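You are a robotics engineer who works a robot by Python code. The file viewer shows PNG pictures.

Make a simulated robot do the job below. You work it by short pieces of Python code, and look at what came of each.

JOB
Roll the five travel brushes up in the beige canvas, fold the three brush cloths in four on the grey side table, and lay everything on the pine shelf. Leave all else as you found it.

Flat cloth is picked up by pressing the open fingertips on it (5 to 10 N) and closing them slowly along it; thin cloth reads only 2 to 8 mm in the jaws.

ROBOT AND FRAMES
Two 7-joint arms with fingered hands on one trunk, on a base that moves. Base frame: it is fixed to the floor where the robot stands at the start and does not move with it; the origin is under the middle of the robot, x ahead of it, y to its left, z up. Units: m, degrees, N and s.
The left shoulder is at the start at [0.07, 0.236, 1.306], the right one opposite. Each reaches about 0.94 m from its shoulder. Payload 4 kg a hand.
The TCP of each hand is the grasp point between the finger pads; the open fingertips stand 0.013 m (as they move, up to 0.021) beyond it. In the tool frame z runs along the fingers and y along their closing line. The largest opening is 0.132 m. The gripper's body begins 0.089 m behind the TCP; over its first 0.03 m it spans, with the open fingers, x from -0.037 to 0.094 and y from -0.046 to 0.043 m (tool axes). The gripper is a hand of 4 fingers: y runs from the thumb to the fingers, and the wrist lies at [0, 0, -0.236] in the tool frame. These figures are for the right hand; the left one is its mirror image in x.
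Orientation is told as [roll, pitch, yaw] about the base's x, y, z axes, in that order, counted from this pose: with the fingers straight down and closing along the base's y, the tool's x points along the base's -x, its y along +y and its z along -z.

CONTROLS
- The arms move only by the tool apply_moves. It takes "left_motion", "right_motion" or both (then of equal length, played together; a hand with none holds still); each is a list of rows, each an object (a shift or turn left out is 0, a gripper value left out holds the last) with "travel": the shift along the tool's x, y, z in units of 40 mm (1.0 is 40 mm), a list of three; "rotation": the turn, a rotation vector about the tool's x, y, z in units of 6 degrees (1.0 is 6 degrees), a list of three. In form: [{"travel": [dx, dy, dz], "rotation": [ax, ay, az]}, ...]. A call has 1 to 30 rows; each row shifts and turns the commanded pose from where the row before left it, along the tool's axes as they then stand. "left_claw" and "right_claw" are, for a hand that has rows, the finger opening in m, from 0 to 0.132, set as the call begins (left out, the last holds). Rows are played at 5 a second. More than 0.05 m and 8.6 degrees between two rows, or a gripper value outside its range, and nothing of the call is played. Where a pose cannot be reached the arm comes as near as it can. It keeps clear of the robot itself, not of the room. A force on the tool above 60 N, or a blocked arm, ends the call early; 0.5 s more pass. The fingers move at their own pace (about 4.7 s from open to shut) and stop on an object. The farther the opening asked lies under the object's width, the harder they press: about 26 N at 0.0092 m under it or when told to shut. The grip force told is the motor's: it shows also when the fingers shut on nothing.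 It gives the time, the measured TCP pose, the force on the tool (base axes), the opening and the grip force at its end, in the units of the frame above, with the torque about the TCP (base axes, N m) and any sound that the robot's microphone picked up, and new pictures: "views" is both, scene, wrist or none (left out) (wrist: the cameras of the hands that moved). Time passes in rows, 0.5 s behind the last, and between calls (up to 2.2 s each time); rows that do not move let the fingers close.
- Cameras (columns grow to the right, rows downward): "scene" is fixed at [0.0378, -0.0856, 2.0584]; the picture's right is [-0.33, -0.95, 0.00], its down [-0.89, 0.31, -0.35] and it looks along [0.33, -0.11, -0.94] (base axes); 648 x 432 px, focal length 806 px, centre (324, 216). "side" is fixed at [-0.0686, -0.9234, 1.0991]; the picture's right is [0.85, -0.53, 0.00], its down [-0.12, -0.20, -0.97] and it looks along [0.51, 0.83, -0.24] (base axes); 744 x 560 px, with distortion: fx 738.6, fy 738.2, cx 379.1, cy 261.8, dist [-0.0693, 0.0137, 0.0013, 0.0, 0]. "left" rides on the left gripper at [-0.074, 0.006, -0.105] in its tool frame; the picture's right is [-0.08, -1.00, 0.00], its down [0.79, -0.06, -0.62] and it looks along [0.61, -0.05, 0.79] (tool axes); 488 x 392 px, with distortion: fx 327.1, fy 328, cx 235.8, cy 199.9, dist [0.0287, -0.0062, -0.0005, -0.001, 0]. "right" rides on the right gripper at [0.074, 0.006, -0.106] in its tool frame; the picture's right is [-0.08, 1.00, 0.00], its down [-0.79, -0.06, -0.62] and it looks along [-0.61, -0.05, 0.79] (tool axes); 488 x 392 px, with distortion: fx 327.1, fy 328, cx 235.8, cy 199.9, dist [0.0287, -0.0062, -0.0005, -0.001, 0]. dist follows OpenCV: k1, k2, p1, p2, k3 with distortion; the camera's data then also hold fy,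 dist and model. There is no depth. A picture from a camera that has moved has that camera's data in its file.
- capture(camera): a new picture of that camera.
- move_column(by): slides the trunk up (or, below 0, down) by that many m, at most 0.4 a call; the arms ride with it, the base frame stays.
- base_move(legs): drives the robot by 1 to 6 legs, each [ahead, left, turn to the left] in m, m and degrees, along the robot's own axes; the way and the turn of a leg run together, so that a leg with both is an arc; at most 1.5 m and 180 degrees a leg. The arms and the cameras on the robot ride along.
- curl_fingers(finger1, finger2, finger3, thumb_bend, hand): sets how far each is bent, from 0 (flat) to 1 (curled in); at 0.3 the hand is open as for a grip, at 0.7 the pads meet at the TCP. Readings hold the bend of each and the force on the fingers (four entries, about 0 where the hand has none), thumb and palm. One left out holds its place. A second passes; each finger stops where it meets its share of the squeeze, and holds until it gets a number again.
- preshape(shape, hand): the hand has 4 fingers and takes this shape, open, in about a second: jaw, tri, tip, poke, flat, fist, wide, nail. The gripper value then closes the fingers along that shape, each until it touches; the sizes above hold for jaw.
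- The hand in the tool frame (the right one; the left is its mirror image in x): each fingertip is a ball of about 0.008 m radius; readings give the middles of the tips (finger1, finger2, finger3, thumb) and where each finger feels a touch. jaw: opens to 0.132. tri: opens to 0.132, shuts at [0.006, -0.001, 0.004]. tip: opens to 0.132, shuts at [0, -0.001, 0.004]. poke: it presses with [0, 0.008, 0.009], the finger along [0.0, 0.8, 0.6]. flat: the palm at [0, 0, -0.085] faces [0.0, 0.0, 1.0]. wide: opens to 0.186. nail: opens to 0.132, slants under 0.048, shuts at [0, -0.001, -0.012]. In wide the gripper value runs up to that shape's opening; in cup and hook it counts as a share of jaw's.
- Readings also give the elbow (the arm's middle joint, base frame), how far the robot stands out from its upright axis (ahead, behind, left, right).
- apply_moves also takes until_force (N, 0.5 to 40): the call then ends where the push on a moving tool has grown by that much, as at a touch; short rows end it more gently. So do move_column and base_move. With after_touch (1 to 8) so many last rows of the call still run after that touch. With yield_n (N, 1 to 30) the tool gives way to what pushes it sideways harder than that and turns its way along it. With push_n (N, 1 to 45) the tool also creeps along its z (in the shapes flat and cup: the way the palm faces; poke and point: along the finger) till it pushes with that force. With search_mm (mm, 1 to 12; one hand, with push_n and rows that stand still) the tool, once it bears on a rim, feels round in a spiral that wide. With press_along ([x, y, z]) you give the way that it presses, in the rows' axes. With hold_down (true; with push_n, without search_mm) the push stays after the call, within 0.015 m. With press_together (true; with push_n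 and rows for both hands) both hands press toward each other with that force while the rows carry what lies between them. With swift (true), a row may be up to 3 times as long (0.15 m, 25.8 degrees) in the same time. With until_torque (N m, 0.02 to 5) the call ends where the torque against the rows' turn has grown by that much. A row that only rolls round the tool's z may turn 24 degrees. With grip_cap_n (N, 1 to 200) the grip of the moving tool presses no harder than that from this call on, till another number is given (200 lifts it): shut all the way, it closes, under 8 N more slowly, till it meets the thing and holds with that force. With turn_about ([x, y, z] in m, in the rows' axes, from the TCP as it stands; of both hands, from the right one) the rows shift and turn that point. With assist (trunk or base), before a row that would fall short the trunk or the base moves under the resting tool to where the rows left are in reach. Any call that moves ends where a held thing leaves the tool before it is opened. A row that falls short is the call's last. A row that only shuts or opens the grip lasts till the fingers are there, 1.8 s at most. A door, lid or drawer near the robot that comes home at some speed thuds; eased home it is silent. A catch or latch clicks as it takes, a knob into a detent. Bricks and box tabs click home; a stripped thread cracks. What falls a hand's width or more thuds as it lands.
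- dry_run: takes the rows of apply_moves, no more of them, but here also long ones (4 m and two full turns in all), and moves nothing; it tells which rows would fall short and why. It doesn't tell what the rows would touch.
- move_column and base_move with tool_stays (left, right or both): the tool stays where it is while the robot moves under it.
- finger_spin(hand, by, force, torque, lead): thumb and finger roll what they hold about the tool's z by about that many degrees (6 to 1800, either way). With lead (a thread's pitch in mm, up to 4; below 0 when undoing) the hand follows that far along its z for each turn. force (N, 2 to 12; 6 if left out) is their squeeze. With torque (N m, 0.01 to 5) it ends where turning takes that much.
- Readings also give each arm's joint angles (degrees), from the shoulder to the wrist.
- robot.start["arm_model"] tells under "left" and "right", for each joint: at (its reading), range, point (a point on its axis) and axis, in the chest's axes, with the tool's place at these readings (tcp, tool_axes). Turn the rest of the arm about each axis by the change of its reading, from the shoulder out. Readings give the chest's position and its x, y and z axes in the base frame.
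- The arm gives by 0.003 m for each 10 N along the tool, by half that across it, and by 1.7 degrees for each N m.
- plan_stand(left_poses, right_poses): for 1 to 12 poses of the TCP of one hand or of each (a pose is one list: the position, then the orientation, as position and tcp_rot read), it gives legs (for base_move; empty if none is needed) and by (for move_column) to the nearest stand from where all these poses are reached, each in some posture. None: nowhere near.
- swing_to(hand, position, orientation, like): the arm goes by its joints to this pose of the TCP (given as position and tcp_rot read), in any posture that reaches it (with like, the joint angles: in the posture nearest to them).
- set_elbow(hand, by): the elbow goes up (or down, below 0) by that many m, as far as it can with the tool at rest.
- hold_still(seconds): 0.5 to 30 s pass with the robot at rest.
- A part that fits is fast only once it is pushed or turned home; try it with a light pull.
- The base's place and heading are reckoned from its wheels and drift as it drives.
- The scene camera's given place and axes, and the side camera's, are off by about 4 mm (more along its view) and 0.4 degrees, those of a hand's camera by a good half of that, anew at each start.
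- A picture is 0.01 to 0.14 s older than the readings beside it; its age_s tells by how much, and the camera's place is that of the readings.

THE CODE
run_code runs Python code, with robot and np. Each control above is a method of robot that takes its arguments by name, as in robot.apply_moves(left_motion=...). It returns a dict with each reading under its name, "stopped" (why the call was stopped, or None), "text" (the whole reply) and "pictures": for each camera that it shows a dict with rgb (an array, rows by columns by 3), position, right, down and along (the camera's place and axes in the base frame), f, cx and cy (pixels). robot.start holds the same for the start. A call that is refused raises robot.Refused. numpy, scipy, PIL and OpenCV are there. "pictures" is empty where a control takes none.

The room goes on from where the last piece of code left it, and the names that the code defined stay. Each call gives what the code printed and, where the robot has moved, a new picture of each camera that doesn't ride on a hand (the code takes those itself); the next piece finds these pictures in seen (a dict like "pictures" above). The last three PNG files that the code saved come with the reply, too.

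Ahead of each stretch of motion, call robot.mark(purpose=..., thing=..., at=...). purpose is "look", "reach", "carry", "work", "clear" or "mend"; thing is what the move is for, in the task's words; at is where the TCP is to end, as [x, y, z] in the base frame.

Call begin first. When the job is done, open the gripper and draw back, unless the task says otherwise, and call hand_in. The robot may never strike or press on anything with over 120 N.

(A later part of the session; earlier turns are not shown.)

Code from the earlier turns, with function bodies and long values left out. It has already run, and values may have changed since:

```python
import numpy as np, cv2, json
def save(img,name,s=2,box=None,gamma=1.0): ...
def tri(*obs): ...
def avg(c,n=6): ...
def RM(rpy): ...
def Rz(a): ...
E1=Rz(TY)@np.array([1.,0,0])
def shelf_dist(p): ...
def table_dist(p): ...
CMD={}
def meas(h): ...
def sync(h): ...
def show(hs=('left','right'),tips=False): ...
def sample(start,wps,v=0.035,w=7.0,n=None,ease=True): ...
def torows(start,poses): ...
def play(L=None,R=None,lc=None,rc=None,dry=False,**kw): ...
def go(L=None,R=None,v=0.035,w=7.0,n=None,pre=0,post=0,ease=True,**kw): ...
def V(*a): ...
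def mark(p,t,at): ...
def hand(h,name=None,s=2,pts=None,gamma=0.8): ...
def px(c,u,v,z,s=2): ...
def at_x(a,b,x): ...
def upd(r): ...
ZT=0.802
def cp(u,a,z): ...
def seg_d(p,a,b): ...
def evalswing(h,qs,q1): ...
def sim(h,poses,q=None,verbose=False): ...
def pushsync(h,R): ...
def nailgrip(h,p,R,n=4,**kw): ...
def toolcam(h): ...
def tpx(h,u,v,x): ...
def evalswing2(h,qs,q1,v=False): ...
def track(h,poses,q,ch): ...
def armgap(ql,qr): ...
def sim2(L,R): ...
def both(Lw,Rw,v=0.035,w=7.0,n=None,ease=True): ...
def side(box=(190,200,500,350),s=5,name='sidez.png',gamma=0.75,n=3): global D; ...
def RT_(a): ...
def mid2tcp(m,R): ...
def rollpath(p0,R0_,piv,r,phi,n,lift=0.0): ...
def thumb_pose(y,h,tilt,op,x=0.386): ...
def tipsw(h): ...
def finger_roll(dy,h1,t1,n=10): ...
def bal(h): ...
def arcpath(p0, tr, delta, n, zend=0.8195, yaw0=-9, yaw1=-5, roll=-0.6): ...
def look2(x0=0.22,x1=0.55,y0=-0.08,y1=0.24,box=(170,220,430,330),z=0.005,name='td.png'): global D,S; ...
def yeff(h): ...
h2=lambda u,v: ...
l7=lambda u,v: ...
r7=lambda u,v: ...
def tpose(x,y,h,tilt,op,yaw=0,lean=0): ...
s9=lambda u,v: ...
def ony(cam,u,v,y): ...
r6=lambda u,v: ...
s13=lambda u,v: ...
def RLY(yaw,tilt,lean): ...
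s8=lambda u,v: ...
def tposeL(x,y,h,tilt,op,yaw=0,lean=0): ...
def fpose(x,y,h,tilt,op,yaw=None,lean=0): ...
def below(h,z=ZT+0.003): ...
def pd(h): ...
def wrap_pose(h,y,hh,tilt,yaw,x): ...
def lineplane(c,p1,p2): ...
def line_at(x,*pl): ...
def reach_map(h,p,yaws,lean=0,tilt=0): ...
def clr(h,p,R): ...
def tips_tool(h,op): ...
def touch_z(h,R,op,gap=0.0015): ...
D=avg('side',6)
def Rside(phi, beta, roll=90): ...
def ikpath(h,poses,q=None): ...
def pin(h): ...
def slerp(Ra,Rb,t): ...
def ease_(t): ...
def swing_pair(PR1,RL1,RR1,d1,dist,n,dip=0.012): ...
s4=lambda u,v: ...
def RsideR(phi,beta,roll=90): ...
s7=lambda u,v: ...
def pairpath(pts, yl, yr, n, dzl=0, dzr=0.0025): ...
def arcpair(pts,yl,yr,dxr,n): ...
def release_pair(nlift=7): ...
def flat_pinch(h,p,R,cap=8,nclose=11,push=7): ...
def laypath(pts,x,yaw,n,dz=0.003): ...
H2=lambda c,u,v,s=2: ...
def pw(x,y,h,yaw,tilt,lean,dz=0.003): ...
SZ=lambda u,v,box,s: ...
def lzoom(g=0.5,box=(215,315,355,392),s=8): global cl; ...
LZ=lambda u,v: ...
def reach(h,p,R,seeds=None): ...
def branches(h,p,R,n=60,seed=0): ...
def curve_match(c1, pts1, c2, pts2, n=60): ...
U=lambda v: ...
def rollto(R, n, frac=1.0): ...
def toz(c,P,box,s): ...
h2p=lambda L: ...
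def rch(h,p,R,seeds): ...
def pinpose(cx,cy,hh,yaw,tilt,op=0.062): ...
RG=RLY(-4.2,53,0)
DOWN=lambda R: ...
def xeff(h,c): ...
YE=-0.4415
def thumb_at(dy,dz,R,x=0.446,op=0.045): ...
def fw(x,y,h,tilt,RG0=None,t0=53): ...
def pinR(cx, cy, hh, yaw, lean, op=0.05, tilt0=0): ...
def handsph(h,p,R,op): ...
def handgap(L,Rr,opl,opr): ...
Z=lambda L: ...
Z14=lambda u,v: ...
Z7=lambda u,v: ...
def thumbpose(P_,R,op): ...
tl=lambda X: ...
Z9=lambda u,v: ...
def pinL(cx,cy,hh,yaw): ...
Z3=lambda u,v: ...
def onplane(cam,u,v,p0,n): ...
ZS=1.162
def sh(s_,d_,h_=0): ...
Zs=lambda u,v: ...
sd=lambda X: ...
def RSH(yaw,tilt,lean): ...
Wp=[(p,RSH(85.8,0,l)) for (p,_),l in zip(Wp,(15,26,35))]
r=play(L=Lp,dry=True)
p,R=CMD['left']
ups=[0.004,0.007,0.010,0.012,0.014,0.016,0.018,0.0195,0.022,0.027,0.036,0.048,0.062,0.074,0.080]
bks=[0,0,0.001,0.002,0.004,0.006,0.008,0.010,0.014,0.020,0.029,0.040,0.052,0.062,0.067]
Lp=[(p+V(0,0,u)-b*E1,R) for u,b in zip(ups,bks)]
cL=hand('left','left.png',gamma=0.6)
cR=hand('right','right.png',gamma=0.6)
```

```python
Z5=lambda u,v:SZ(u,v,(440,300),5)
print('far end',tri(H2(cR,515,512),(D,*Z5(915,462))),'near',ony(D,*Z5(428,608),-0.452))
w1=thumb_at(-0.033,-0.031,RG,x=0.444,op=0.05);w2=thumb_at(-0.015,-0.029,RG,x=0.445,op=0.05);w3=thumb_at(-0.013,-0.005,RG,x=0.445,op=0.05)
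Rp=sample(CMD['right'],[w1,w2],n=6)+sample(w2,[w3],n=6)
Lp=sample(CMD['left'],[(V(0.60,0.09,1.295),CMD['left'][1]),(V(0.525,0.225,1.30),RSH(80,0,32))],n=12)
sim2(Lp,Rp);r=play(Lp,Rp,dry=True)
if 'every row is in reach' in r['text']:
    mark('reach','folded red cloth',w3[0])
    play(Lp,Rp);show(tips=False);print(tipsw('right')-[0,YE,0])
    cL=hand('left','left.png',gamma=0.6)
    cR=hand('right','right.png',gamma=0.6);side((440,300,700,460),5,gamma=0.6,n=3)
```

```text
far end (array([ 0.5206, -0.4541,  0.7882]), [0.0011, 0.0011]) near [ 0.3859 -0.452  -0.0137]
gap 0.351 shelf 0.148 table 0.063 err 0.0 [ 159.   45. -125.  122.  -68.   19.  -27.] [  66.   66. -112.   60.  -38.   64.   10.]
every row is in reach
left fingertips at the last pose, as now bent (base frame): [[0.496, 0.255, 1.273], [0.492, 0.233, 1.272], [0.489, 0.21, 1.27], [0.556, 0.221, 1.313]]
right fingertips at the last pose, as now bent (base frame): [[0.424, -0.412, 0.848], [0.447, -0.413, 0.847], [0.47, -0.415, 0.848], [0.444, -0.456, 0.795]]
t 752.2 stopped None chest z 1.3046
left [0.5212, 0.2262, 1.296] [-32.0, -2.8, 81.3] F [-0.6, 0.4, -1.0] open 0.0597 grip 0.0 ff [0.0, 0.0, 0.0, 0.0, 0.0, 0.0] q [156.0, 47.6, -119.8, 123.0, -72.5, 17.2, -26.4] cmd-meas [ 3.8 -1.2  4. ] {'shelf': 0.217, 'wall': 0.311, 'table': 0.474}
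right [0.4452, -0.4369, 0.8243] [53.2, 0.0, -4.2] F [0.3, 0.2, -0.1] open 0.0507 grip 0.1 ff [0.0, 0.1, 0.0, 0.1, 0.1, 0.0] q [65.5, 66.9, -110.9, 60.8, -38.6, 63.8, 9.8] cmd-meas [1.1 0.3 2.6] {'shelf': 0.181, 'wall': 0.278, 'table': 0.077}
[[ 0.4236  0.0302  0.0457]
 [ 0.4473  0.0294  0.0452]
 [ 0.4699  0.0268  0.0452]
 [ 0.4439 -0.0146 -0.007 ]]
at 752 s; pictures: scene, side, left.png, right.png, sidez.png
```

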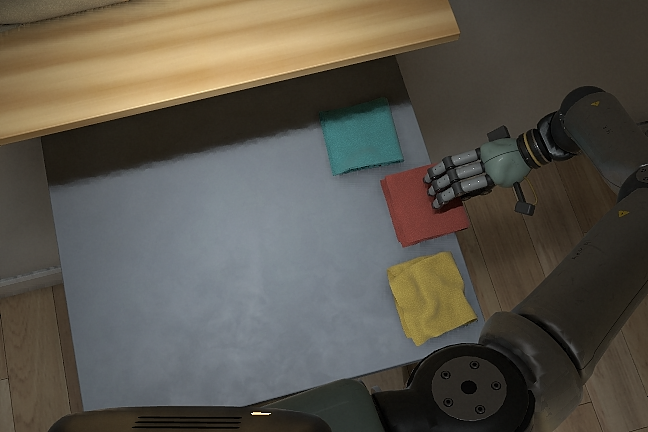

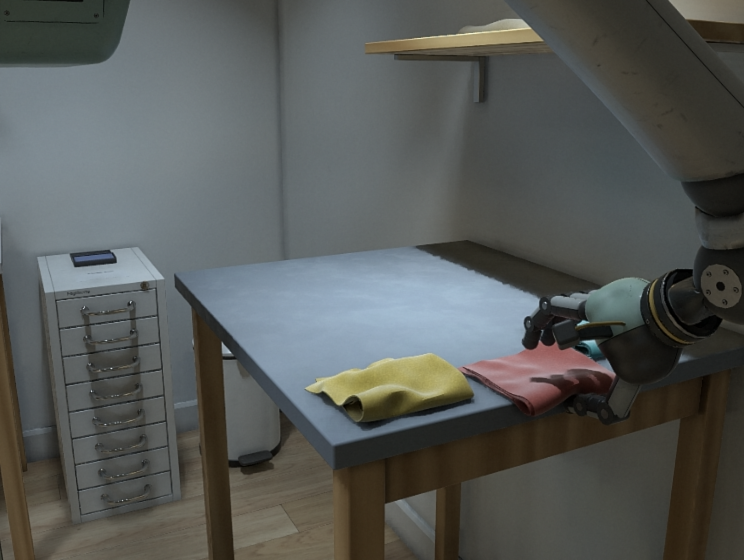

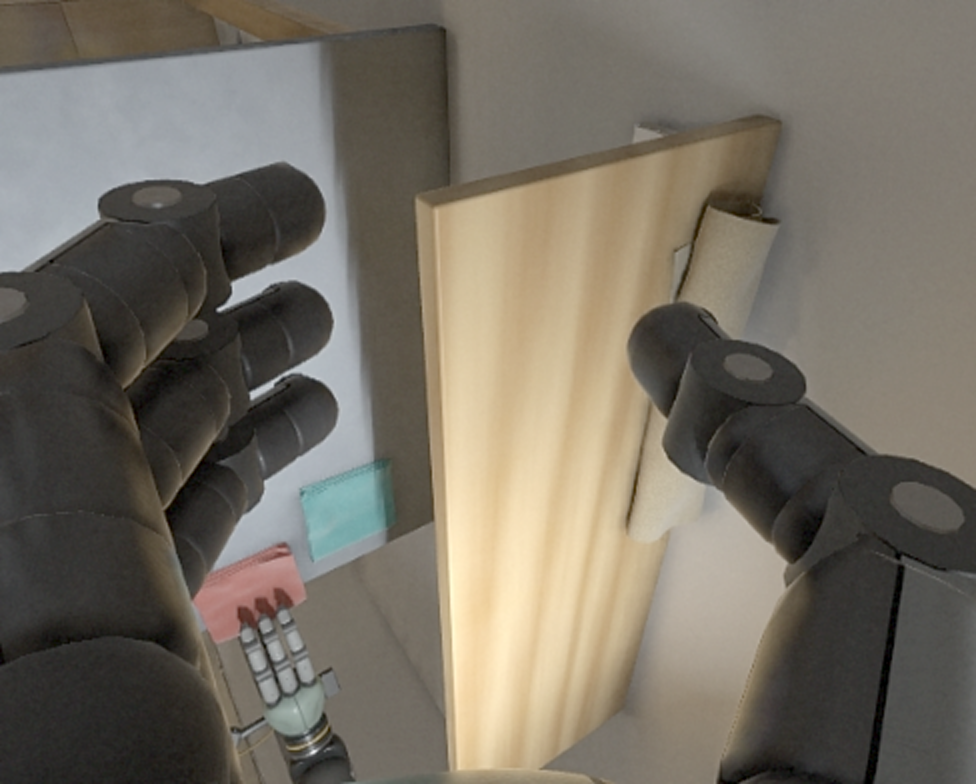

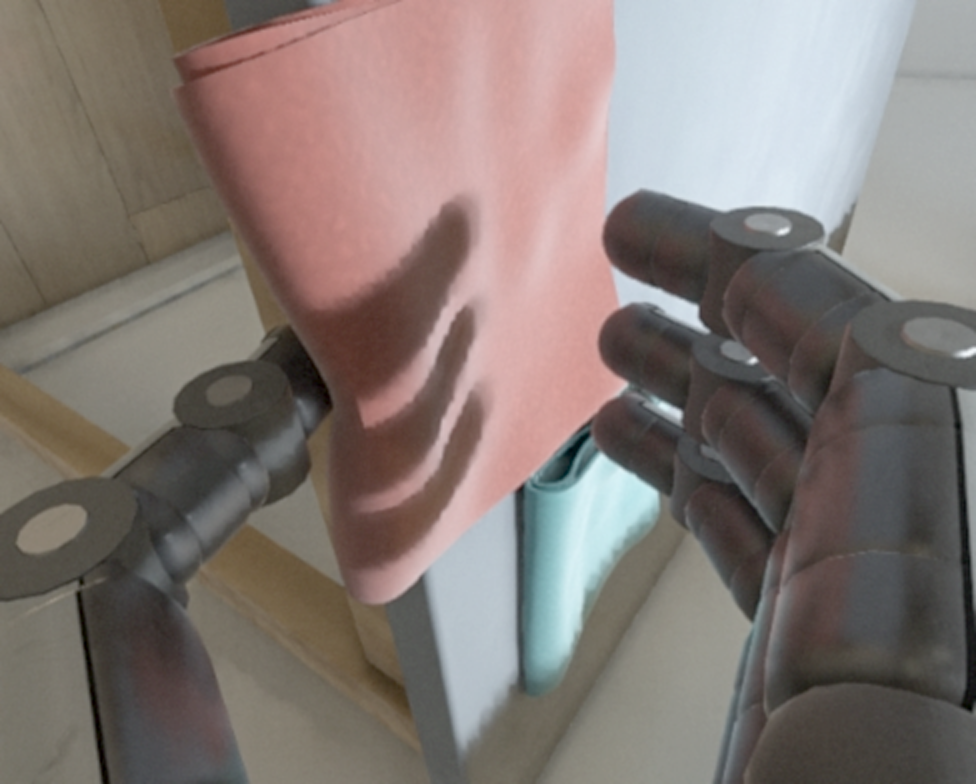

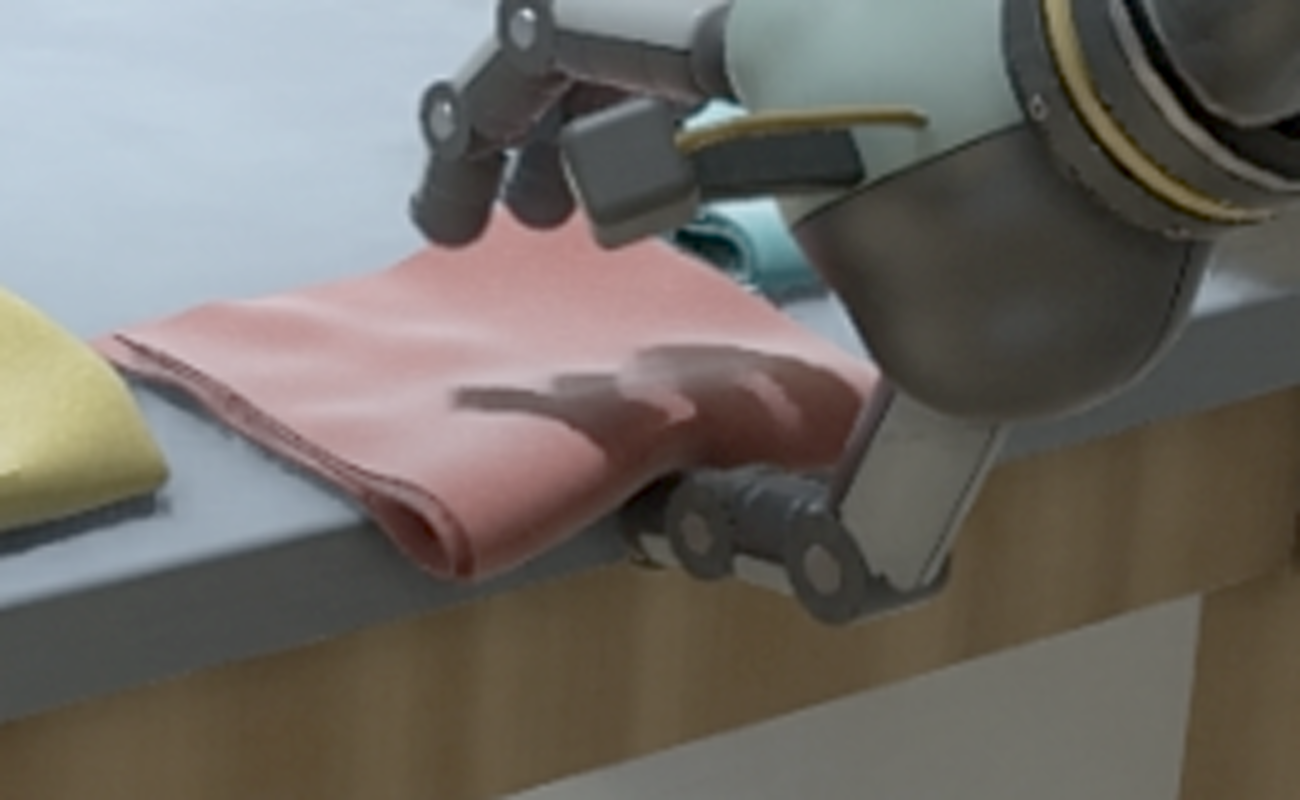

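```python
pc,Rc=CMD['right'];g=(pc+V(0,-0.002,-0.001),Rc)
Rp=sample(CMD['right'],[g],n=7,ease=False)+[g]*4
mark('reach','folded red cloth',g[0])
play(R=Rp,rc=0.002,grip_cap_n=6);show(['right'],True)
cR=hand('right','right.png',gamma=0.6);side((440,300,700,460),5,gamma=0.6,n=3)
```

```text
t 756.7 stopped None chest z 1.3046
right [0.4455, -0.4397, 0.8231] [53.2, 0.1, -4.2] F [0.1, -0.1, -0.5] open 0.0012 grip 5.5 ff [0.0, 0.0, 0.0, 0.1, 0.2, 0.1] q [65.4, 66.6, -111.2, 60.0, -38.5, 64.3, 9.6] cmd-meas [0.8 1.1 2.8] {'shelf': 0.183, 'wall': 0.278, 'table': 0.078}
   tips [[0.0234, 0.0012, 0.0038], [-0.0006, 0.0016, 0.0063], [-0.0225, 0.0012, 0.004], [0.0003, -0.0161, 0.0039]] bend [0.73, 0.72, 0.73, 0.66]
at 757 s; pictures: scene, side, right.png, sidez.png
```

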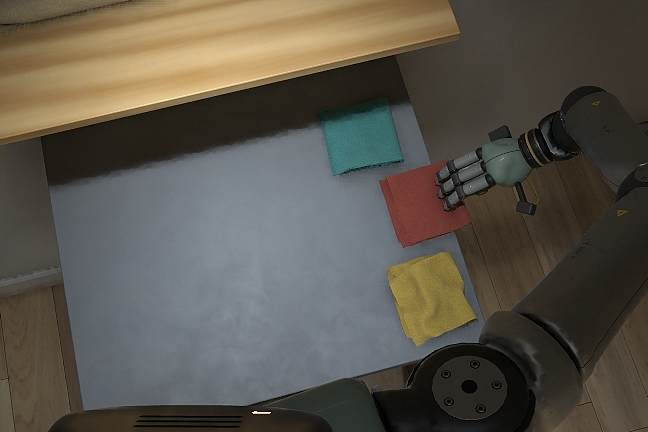

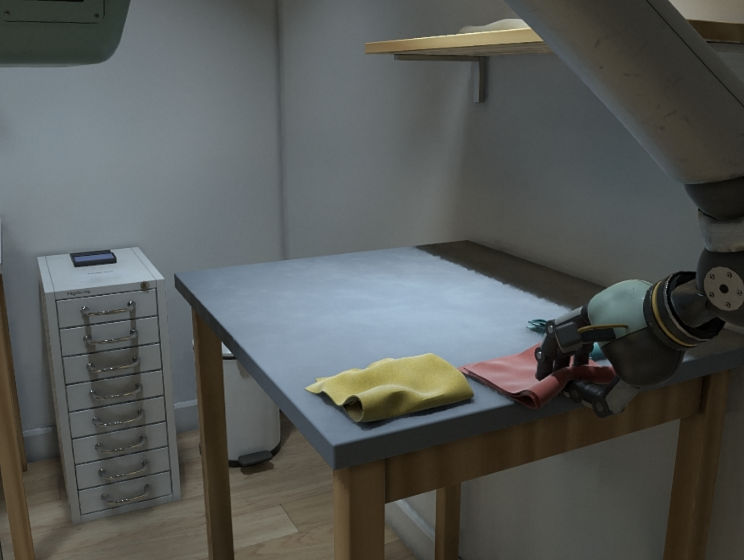

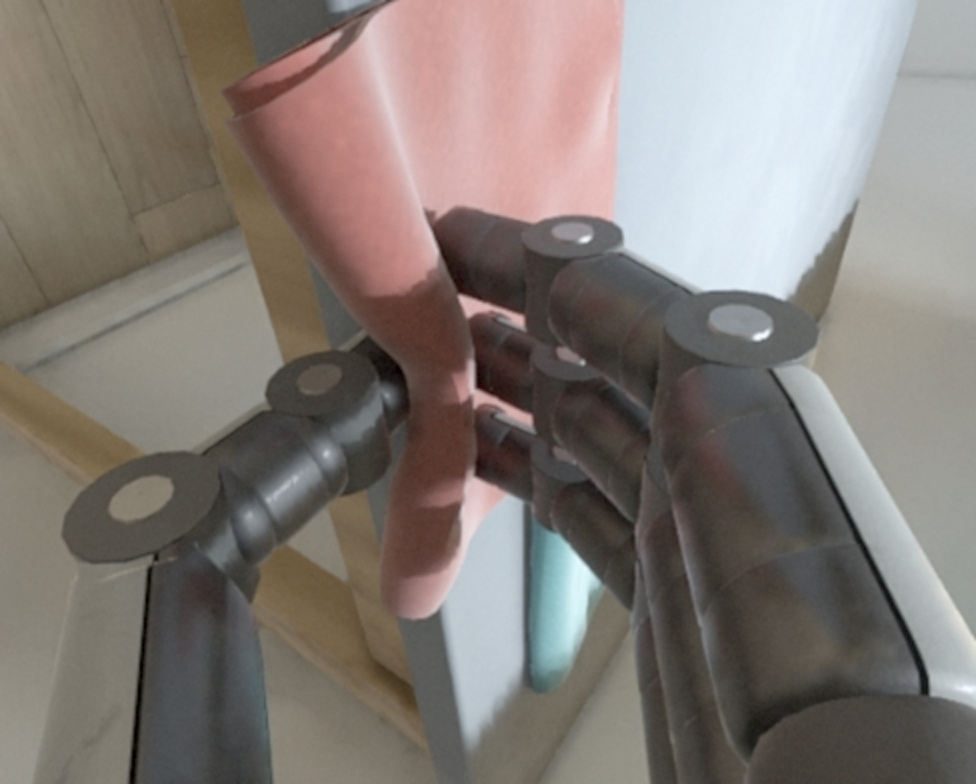

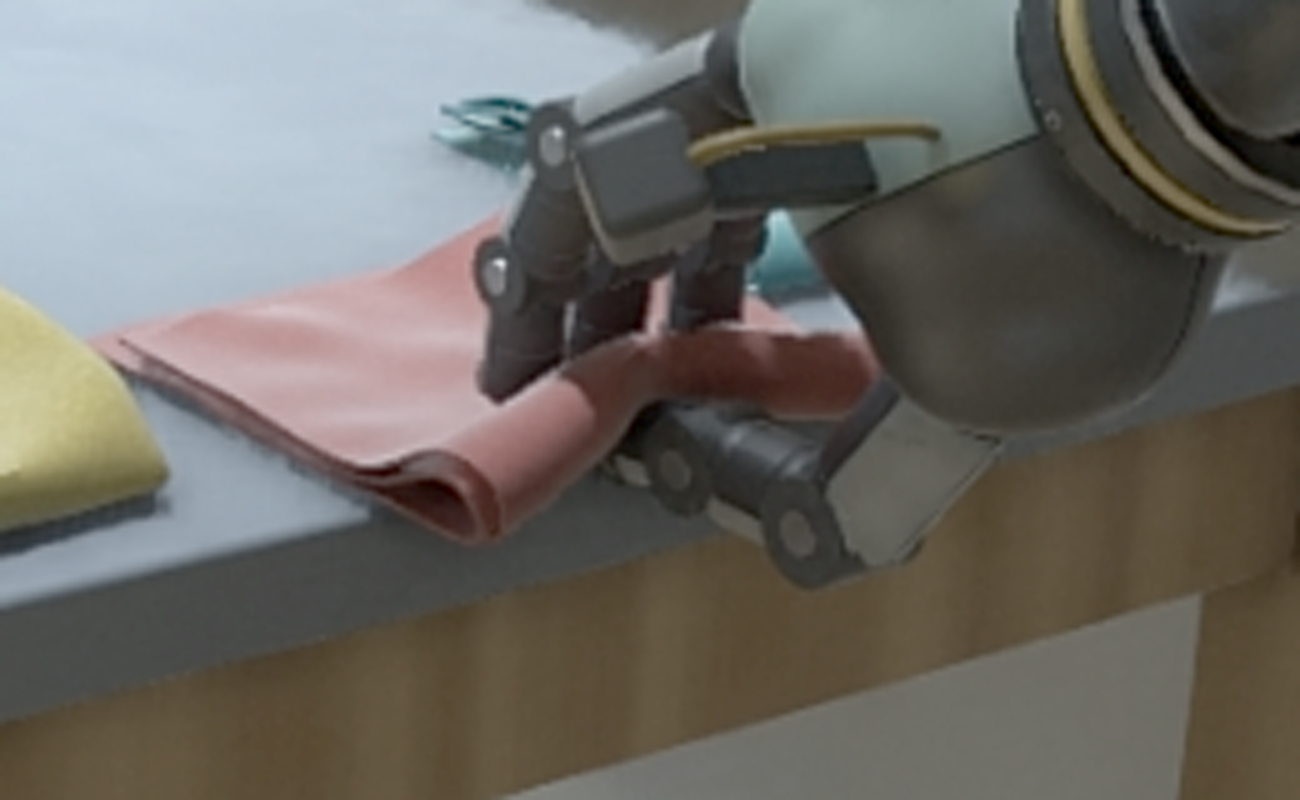

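```python
def RT_(tilt,dyaw=0): return Rz(-4.2+dyaw)@RM([tilt,0,0])
def piece(p,R): 
    f=U(V(R[0,2],R[1,2],0));return np.array([p+R[:,0]*a+f*b+V(0,0,-c) for a in (-0.065,0,0.065) for b,c in ((0,0),(0.03,0.05),(0.035,0.11),(0.0,0.11))])
Wp=[(V(0.444,-0.428,0.865),RT_(53)),(V(0.438,-0.385,0.945),RT_(50,-4)),(V(0.428,-0.33,1.10),RT_(42,-16)),(V(0.445,-0.245,1.27),RT_(44,-16)),(V(0.53,-0.12,1.305),RT_(50,-8)),(sh(0.45,0.076,0.135),RT_(55))]
Rp=sample(CMD['right'],Wp,n=30)
print([round(float(shelf_dist(piece(*y)).min()),3) for y in Rp]);print(max(np.linalg.norm(a[0]-b[0]) for a,b in zip(Rp[:-1],Rp[1:])))
q=sim('right',Rp)
LW=[(sh(0.425,0.076,0.085),RT_(52)),(sh(0.40,0.076,0.05),RT_(44)),(sh(0.377,0.076,0.028),RT_(36))]
q=sim('right',sample(Rp[-1],LW,n=10),q)
sim2([CMD['left']]*len(Rp),Rp);r=play(R=Rp,dry=True)
```

```text
[0.309, 0.286, 0.26, 0.236, 0.212, 0.187, 0.162, 0.138, 0.114, 0.091, 0.072, 0.058, 0.053, 0.048, 0.043, 0.043, 0.037, 0.032, 0.025, 0.02, 0.023, 0.028, 0.031, 0.031, 0.031, 0.03, 0.029, 0.027, 0.025, 0.023]
0.028478984223242753
sim right end q [105.  32. -83.  74. -58.  40.  68.] err 0.0 {'shelf': 0.082, 'wall': 0.107, 'table': 0.086}
sim right end q [108.  32. -96.  75. -67.  37.  59.] err 0.0 {'shelf': 0.067, 'wall': 0.107, 'table': 0.429}
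gap 0.256 shelf 0.082 table 0.086 err 0.0 [ 155.   46. -120.  121.  -72.   17.  -27.] [105.  32. -83.  74. -58.  40.  68.]
every row is in reach
right fingertips at the last pose, as now bent (base frame): [[0.621, 0.005, 1.293], [0.644, 0.005, 1.293], [0.667, 0.002, 1.293], [0.644, -0.006, 1.279]]
at 757 s; pictures: scene, side
```

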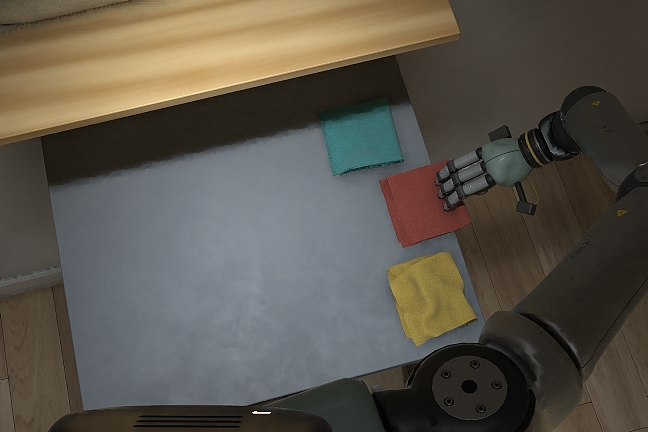

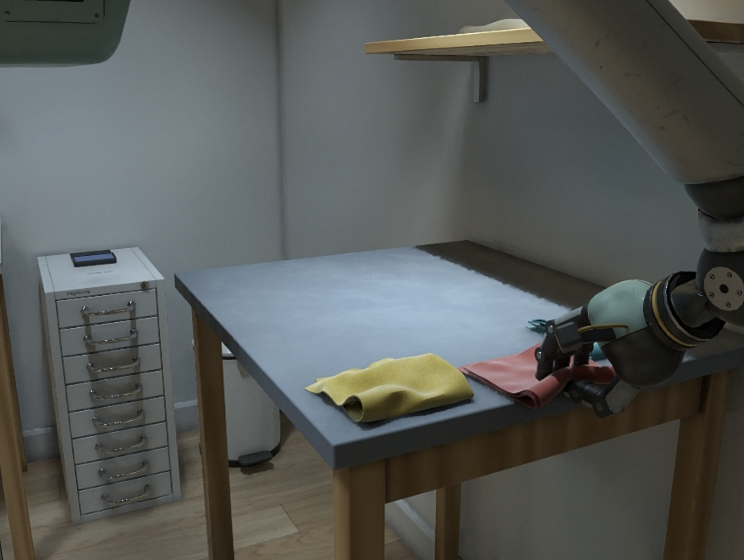

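```python
Wp=[(V(0.444,-0.428,0.865),RT_(53)),(V(0.438,-0.385,0.945),RT_(50,-4)),(V(0.428,-0.33,1.10),RT_(42,-16)),(V(0.442,-0.245,1.275),RT_(44,-16)),(V(0.53,-0.12,1.315),RT_(50,-8)),(sh(0.45,0.076,0.138),RT_(55))]
Rp=sample(CMD['right'],Wp,n=30)
mark('carry','folded red cloth',sh(0.377,0.076,0.028))
play(R=Rp);show(['right'],True)
cL=hand('left','left.png',gamma=0.6);cR=hand('right','right.png',gamma=0.6)
S=avg('scene',2);save(S['rgb'],'scene2.png',4,box=(0,0,320,200))
```

```text
t 763.8 stopped None chest z 1.3048
right [0.6442, -0.0006, 1.2981] [55.0, 0.1, -4.4] F [-0.1, 0.1, -0.6] open 0.0 grip 6.1 ff [0.0, 0.0, 0.0, 0.0, 0.1, 0.0] q [105.3, 32.6, -82.1, 75.7, -57.7, 39.6, 69.7] cmd-meas [1.5 0.7 1.9] {'shelf': 0.152, 'wall': 0.113, 'table': 0.464}
   tips [[0.0233, -0.0011, 0.0031], [-0.0004, 0.0033, 0.0069], [-0.0234, -0.0001, 0.0037], [0.0003, -0.0159, 0.0042]] bend [0.74, 0.71, 0.73, 0.67]
at 764 s; pictures: scene, side, left.png, right.png, scene2.png
```

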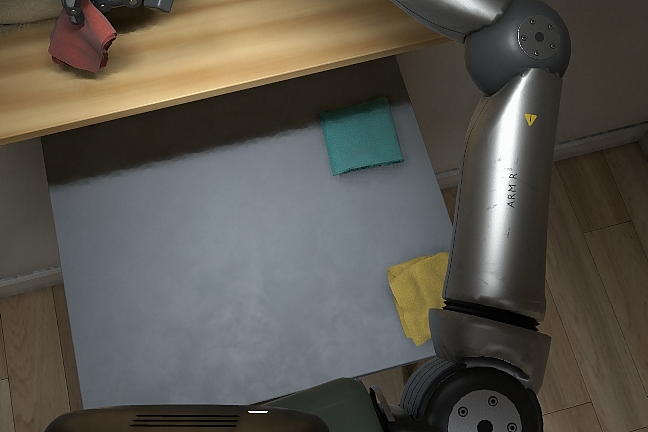

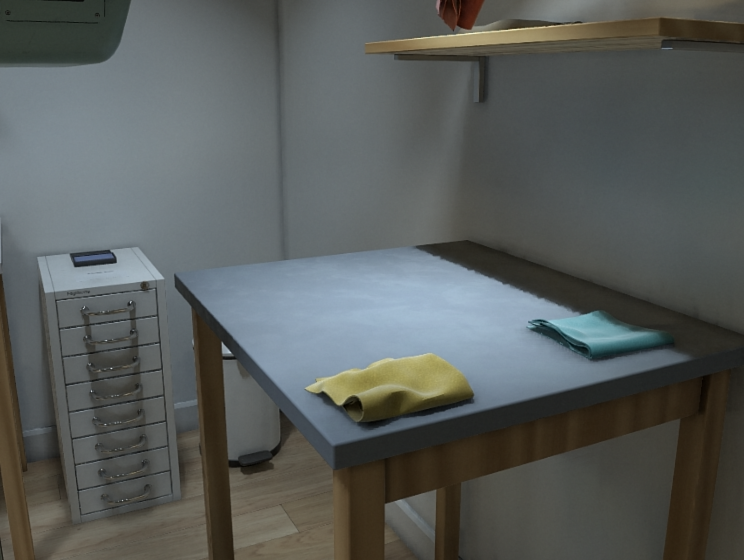

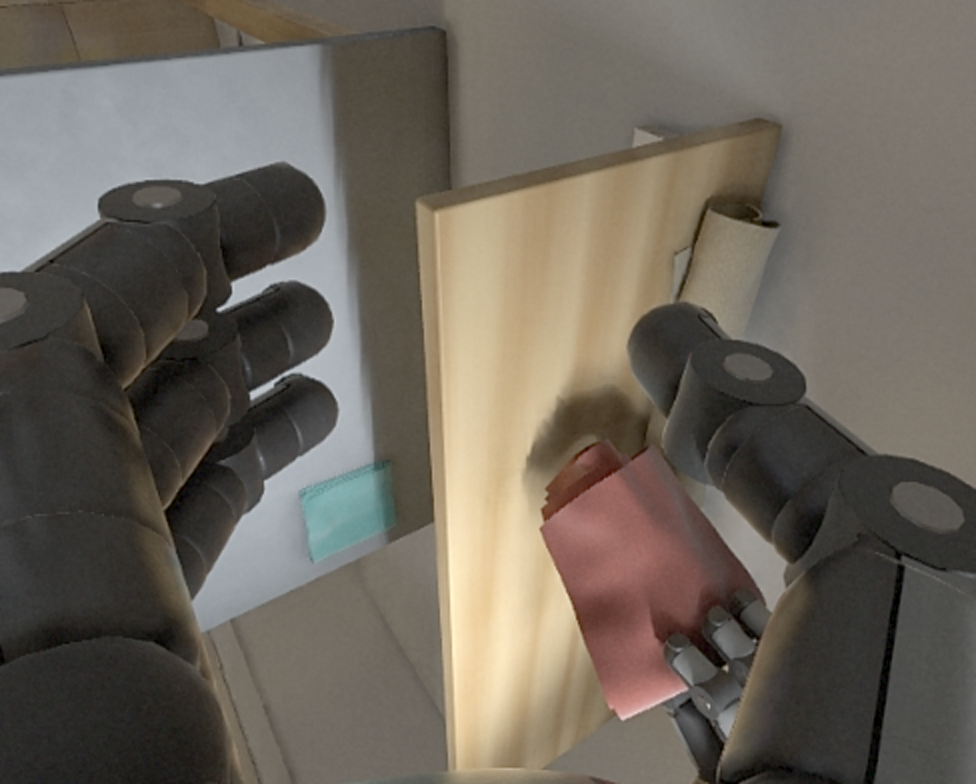

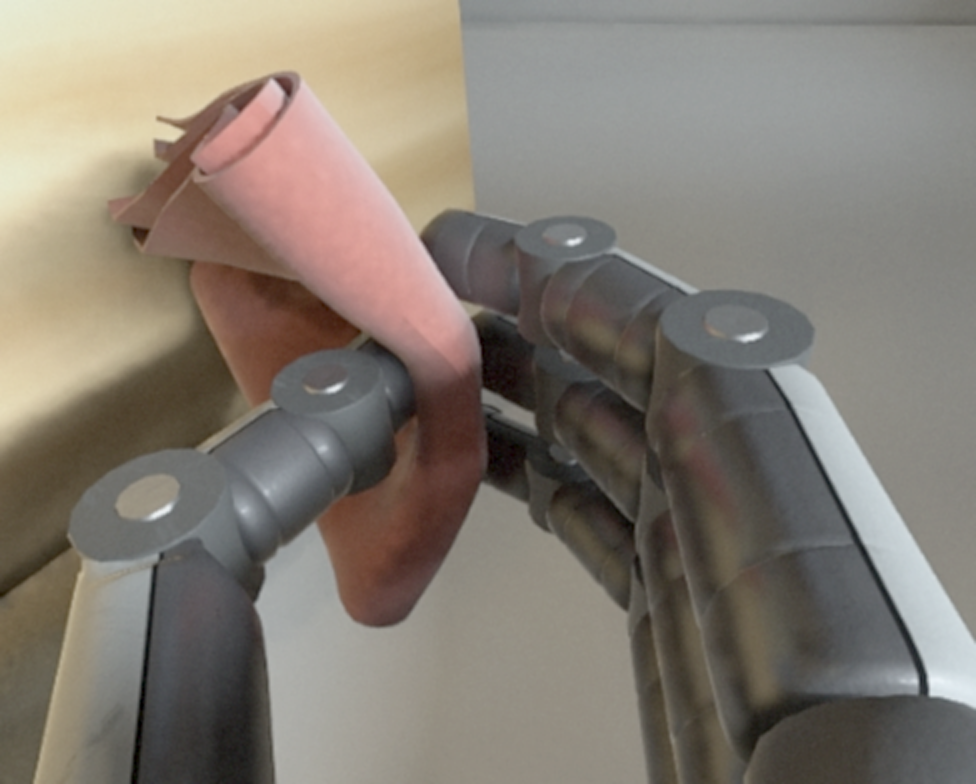

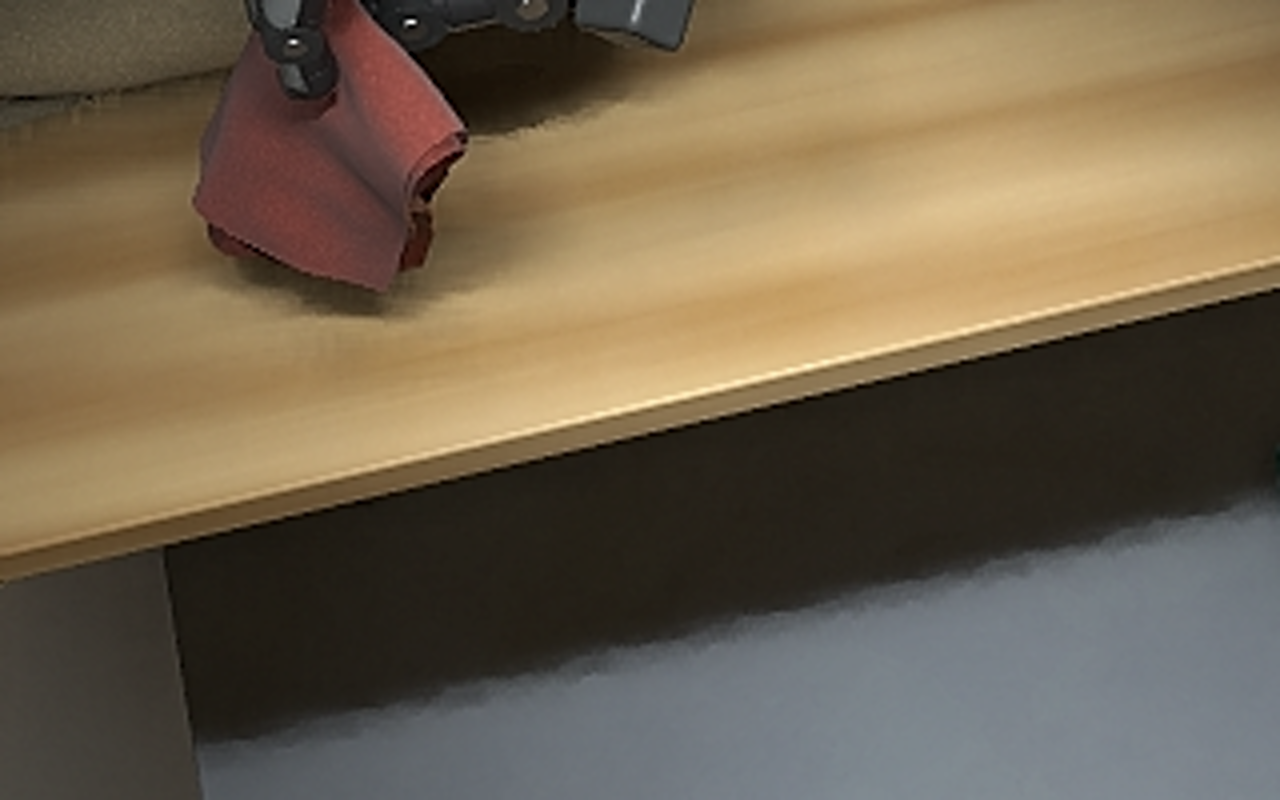

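```python
def landing(s1,d_,L=0.15):
    return [(sh(s1+L,d_,0.130),RT_(58)),(sh(s1+L-0.022,d_,0.111),RT_(58)),(sh(s1+L-0.062,d_,0.092),RT_(56)),(sh(s1+L-0.10,d_,0.068),RT_(51)),(sh(s1+L-0.128,d_,0.046),RT_(45)),(sh(s1,d_,0.032),RT_(39))]
LW=landing(0.422,0.0765)
R1=sample(CMD['right'],[LW[0]],n=7);R2=sample(LW[0],LW[1:],n=15)
Rp=R1+R2
print(min(handgap(CMD['left'],y,0.06,0.0)[0] for y in Rp));sim2([CMD['left']]*len(Rp),Rp);r=play(R=Rp,dry=True)
if 'every row is in reach' in r['text']:
    mark('carry','folded red cloth',Rp[-1][0])
    play(R=Rp);show(['right'],False);print([sd(t+[0,0,ZT]) for t in tipsw('right')])
    cL=hand('left','left.png',gamma=0.6);cR=hand('right','right.png',gamma=0.6)
    S=avg('scene',2);save(S['rgb'],'scene2.png',4,box=(0,0,320,200),gamma=0.7)
```

```text
0.094
gap 0.152 shelf 0.067 table 0.429 err 0.0 [ 155.   46. -120.  121.  -72.   18.  -27.] [106.  29. -93.  75. -63.  35.  63.]
every row is in reach
right fingertips at the last pose, as now bent (base frame): [[0.62, -0.026, 1.189], [0.643, -0.022, 1.188], [0.666, -0.028, 1.189], [0.642, -0.038, 1.179]]
t 769.0 stopped None chest z 1.3043
right [0.6432, -0.0284, 1.1922] [39.1, -0.1, -4.2] F [0.2, 0.4, 0.0] open 0.0 grip 5.4 ff [0.1, 0.0, 0.0, 0.0, 0.1, 0.1] q [106.8, 30.0, -93.6, 76.6, -62.2, 34.8, 64.5] cmd-meas [0.9 0.6 1.8] {'shelf': 0.069, 'wall': 0.112, 'table': 0.431}
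[array([0.4227, 0.0534, 0.0266]), array([0.4283, 0.076 , 0.0269]), array([0.4236, 0.099 , 0.0273]), array([0.4117, 0.0753, 0.0169])]
at 769 s; pictures: scene, side, left.png, right.png, scene2.png
```

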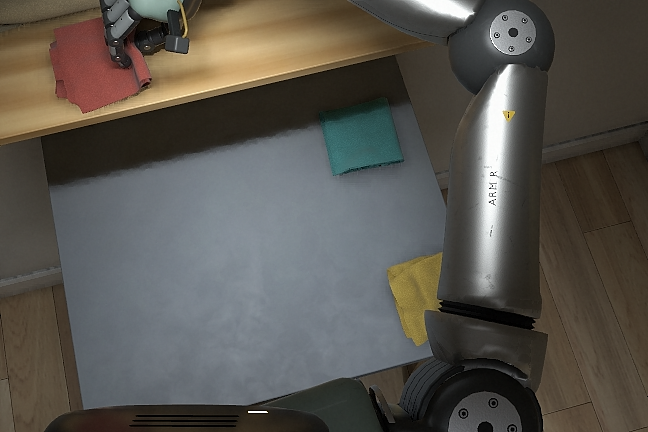

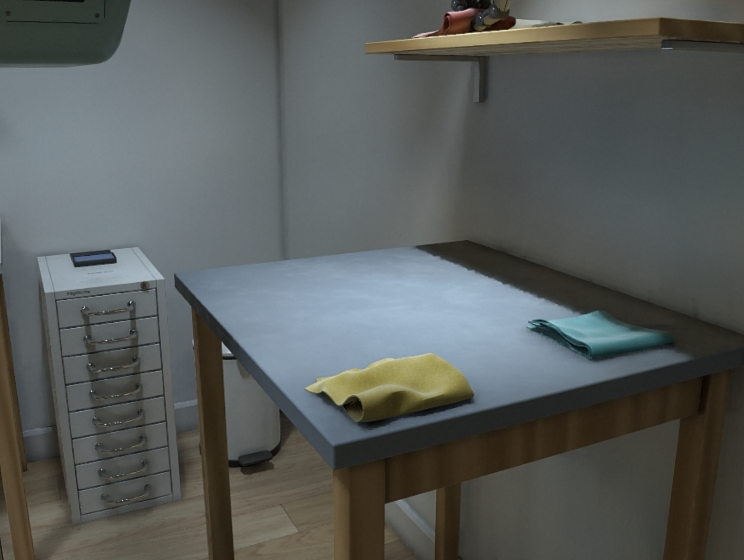

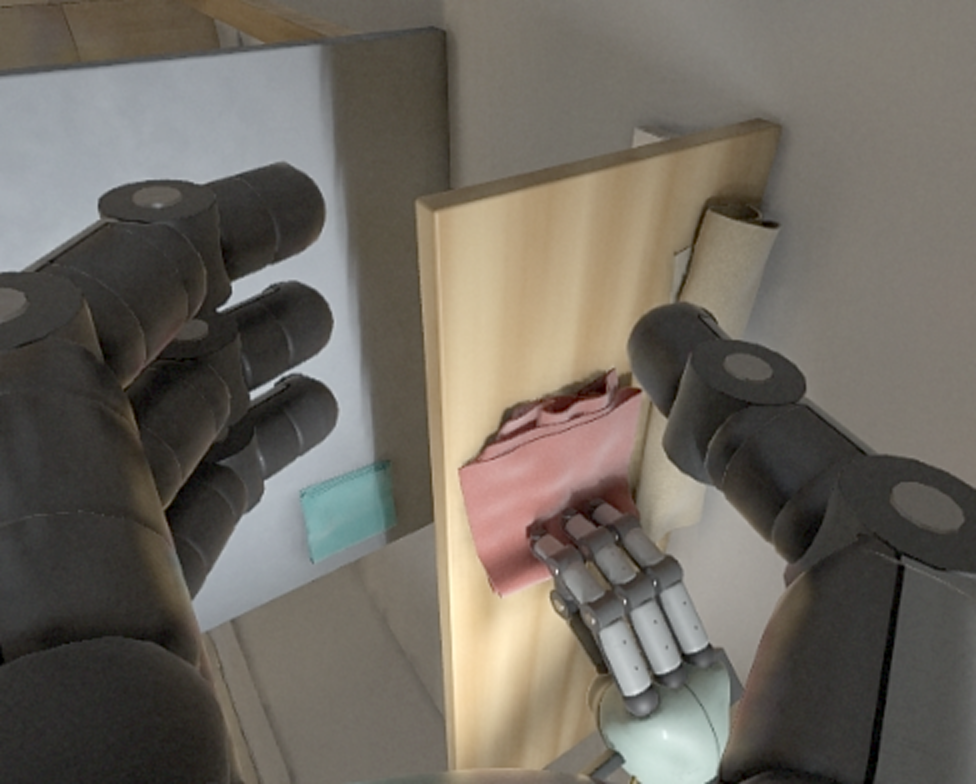

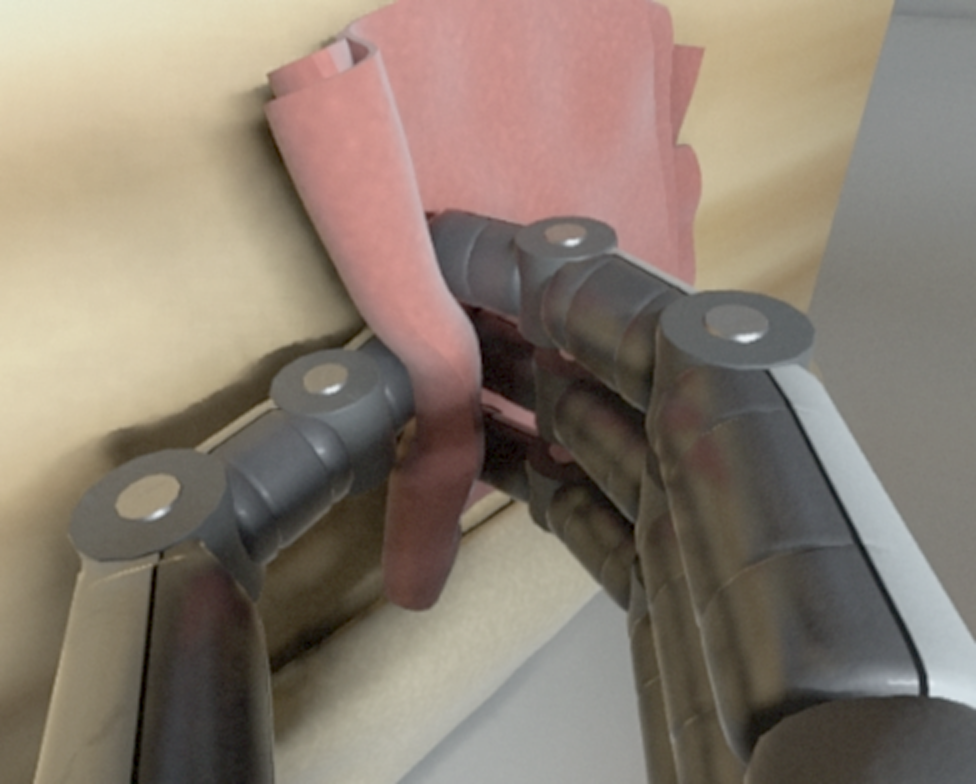

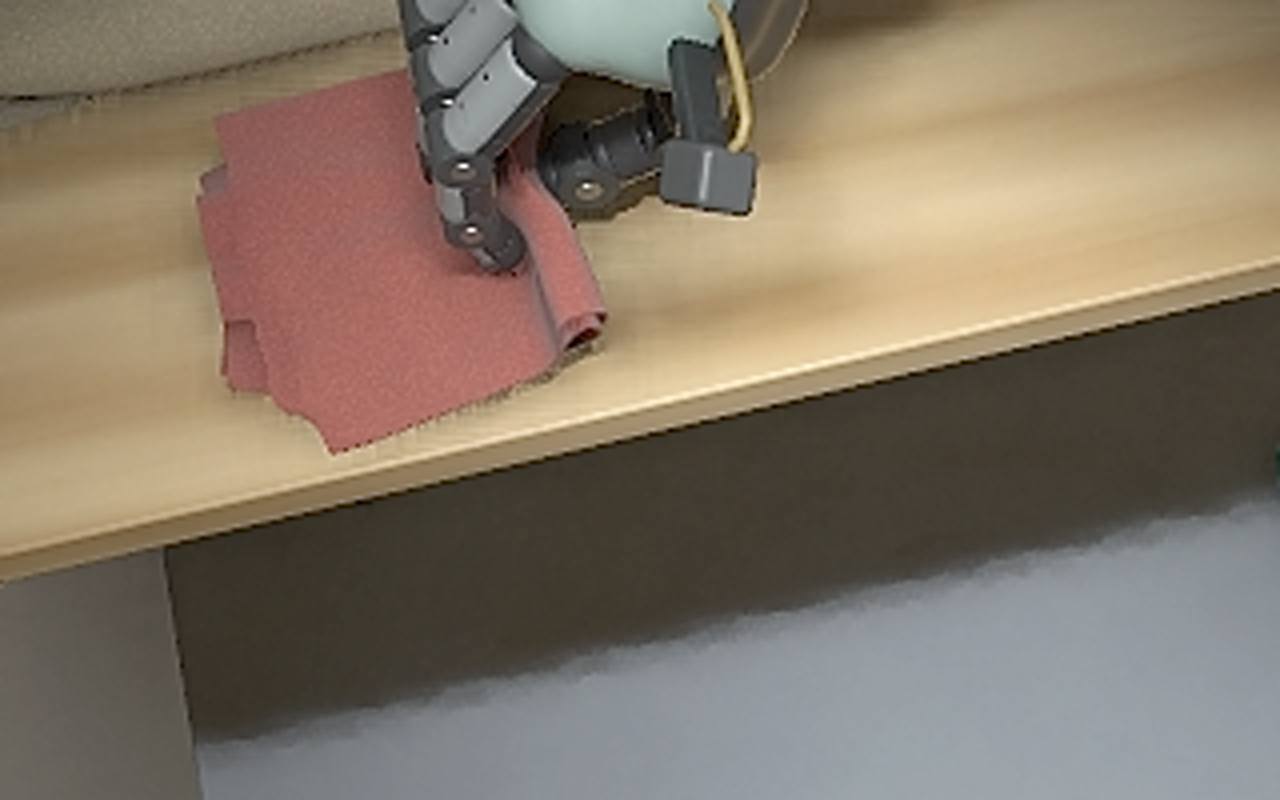

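```python
import inspect
show()
hand('left','l.png',s=2)
hand('right','r.png',s=2)
a=avg('scene',4)
save(a['rgb'],'s.png',3,(0,0,480,200))
```

```text
t 769.0 stopped None chest z 1.3043
left [0.5214, 0.2283, 1.2955] [-32.0, -2.8, 81.4] F [-0.6, 0.8, -1.3] open 0.0597 grip 0.0 ff [0.0, 0.0, 0.0, 0.0, 0.1, 0.0] q [157.0, 47.4, -120.9, 123.3, -71.8, 17.4, -26.1] cmd-meas [ 3.6 -3.3  4.5] {'shelf': 0.217, 'wall': 0.31, 'table': 0.473}
right [0.6432, -0.0284, 1.1922] [39.1, -0.1, -4.2] F [0.2, 0.4, 0.0] open 0.0 grip 5.4 ff [0.1, 0.0, 0.0, 0.0, 0.1, 0.1] q [106.8, 30.0, -93.6, 76.6, -62.2, 34.8, 64.5] cmd-meas [0.9 0.6 1.8] {'shelf': 0.069, 'wall': 0.112, 'table': 0.431}
at 769 s; pictures: l.png, r.png, s.png
```

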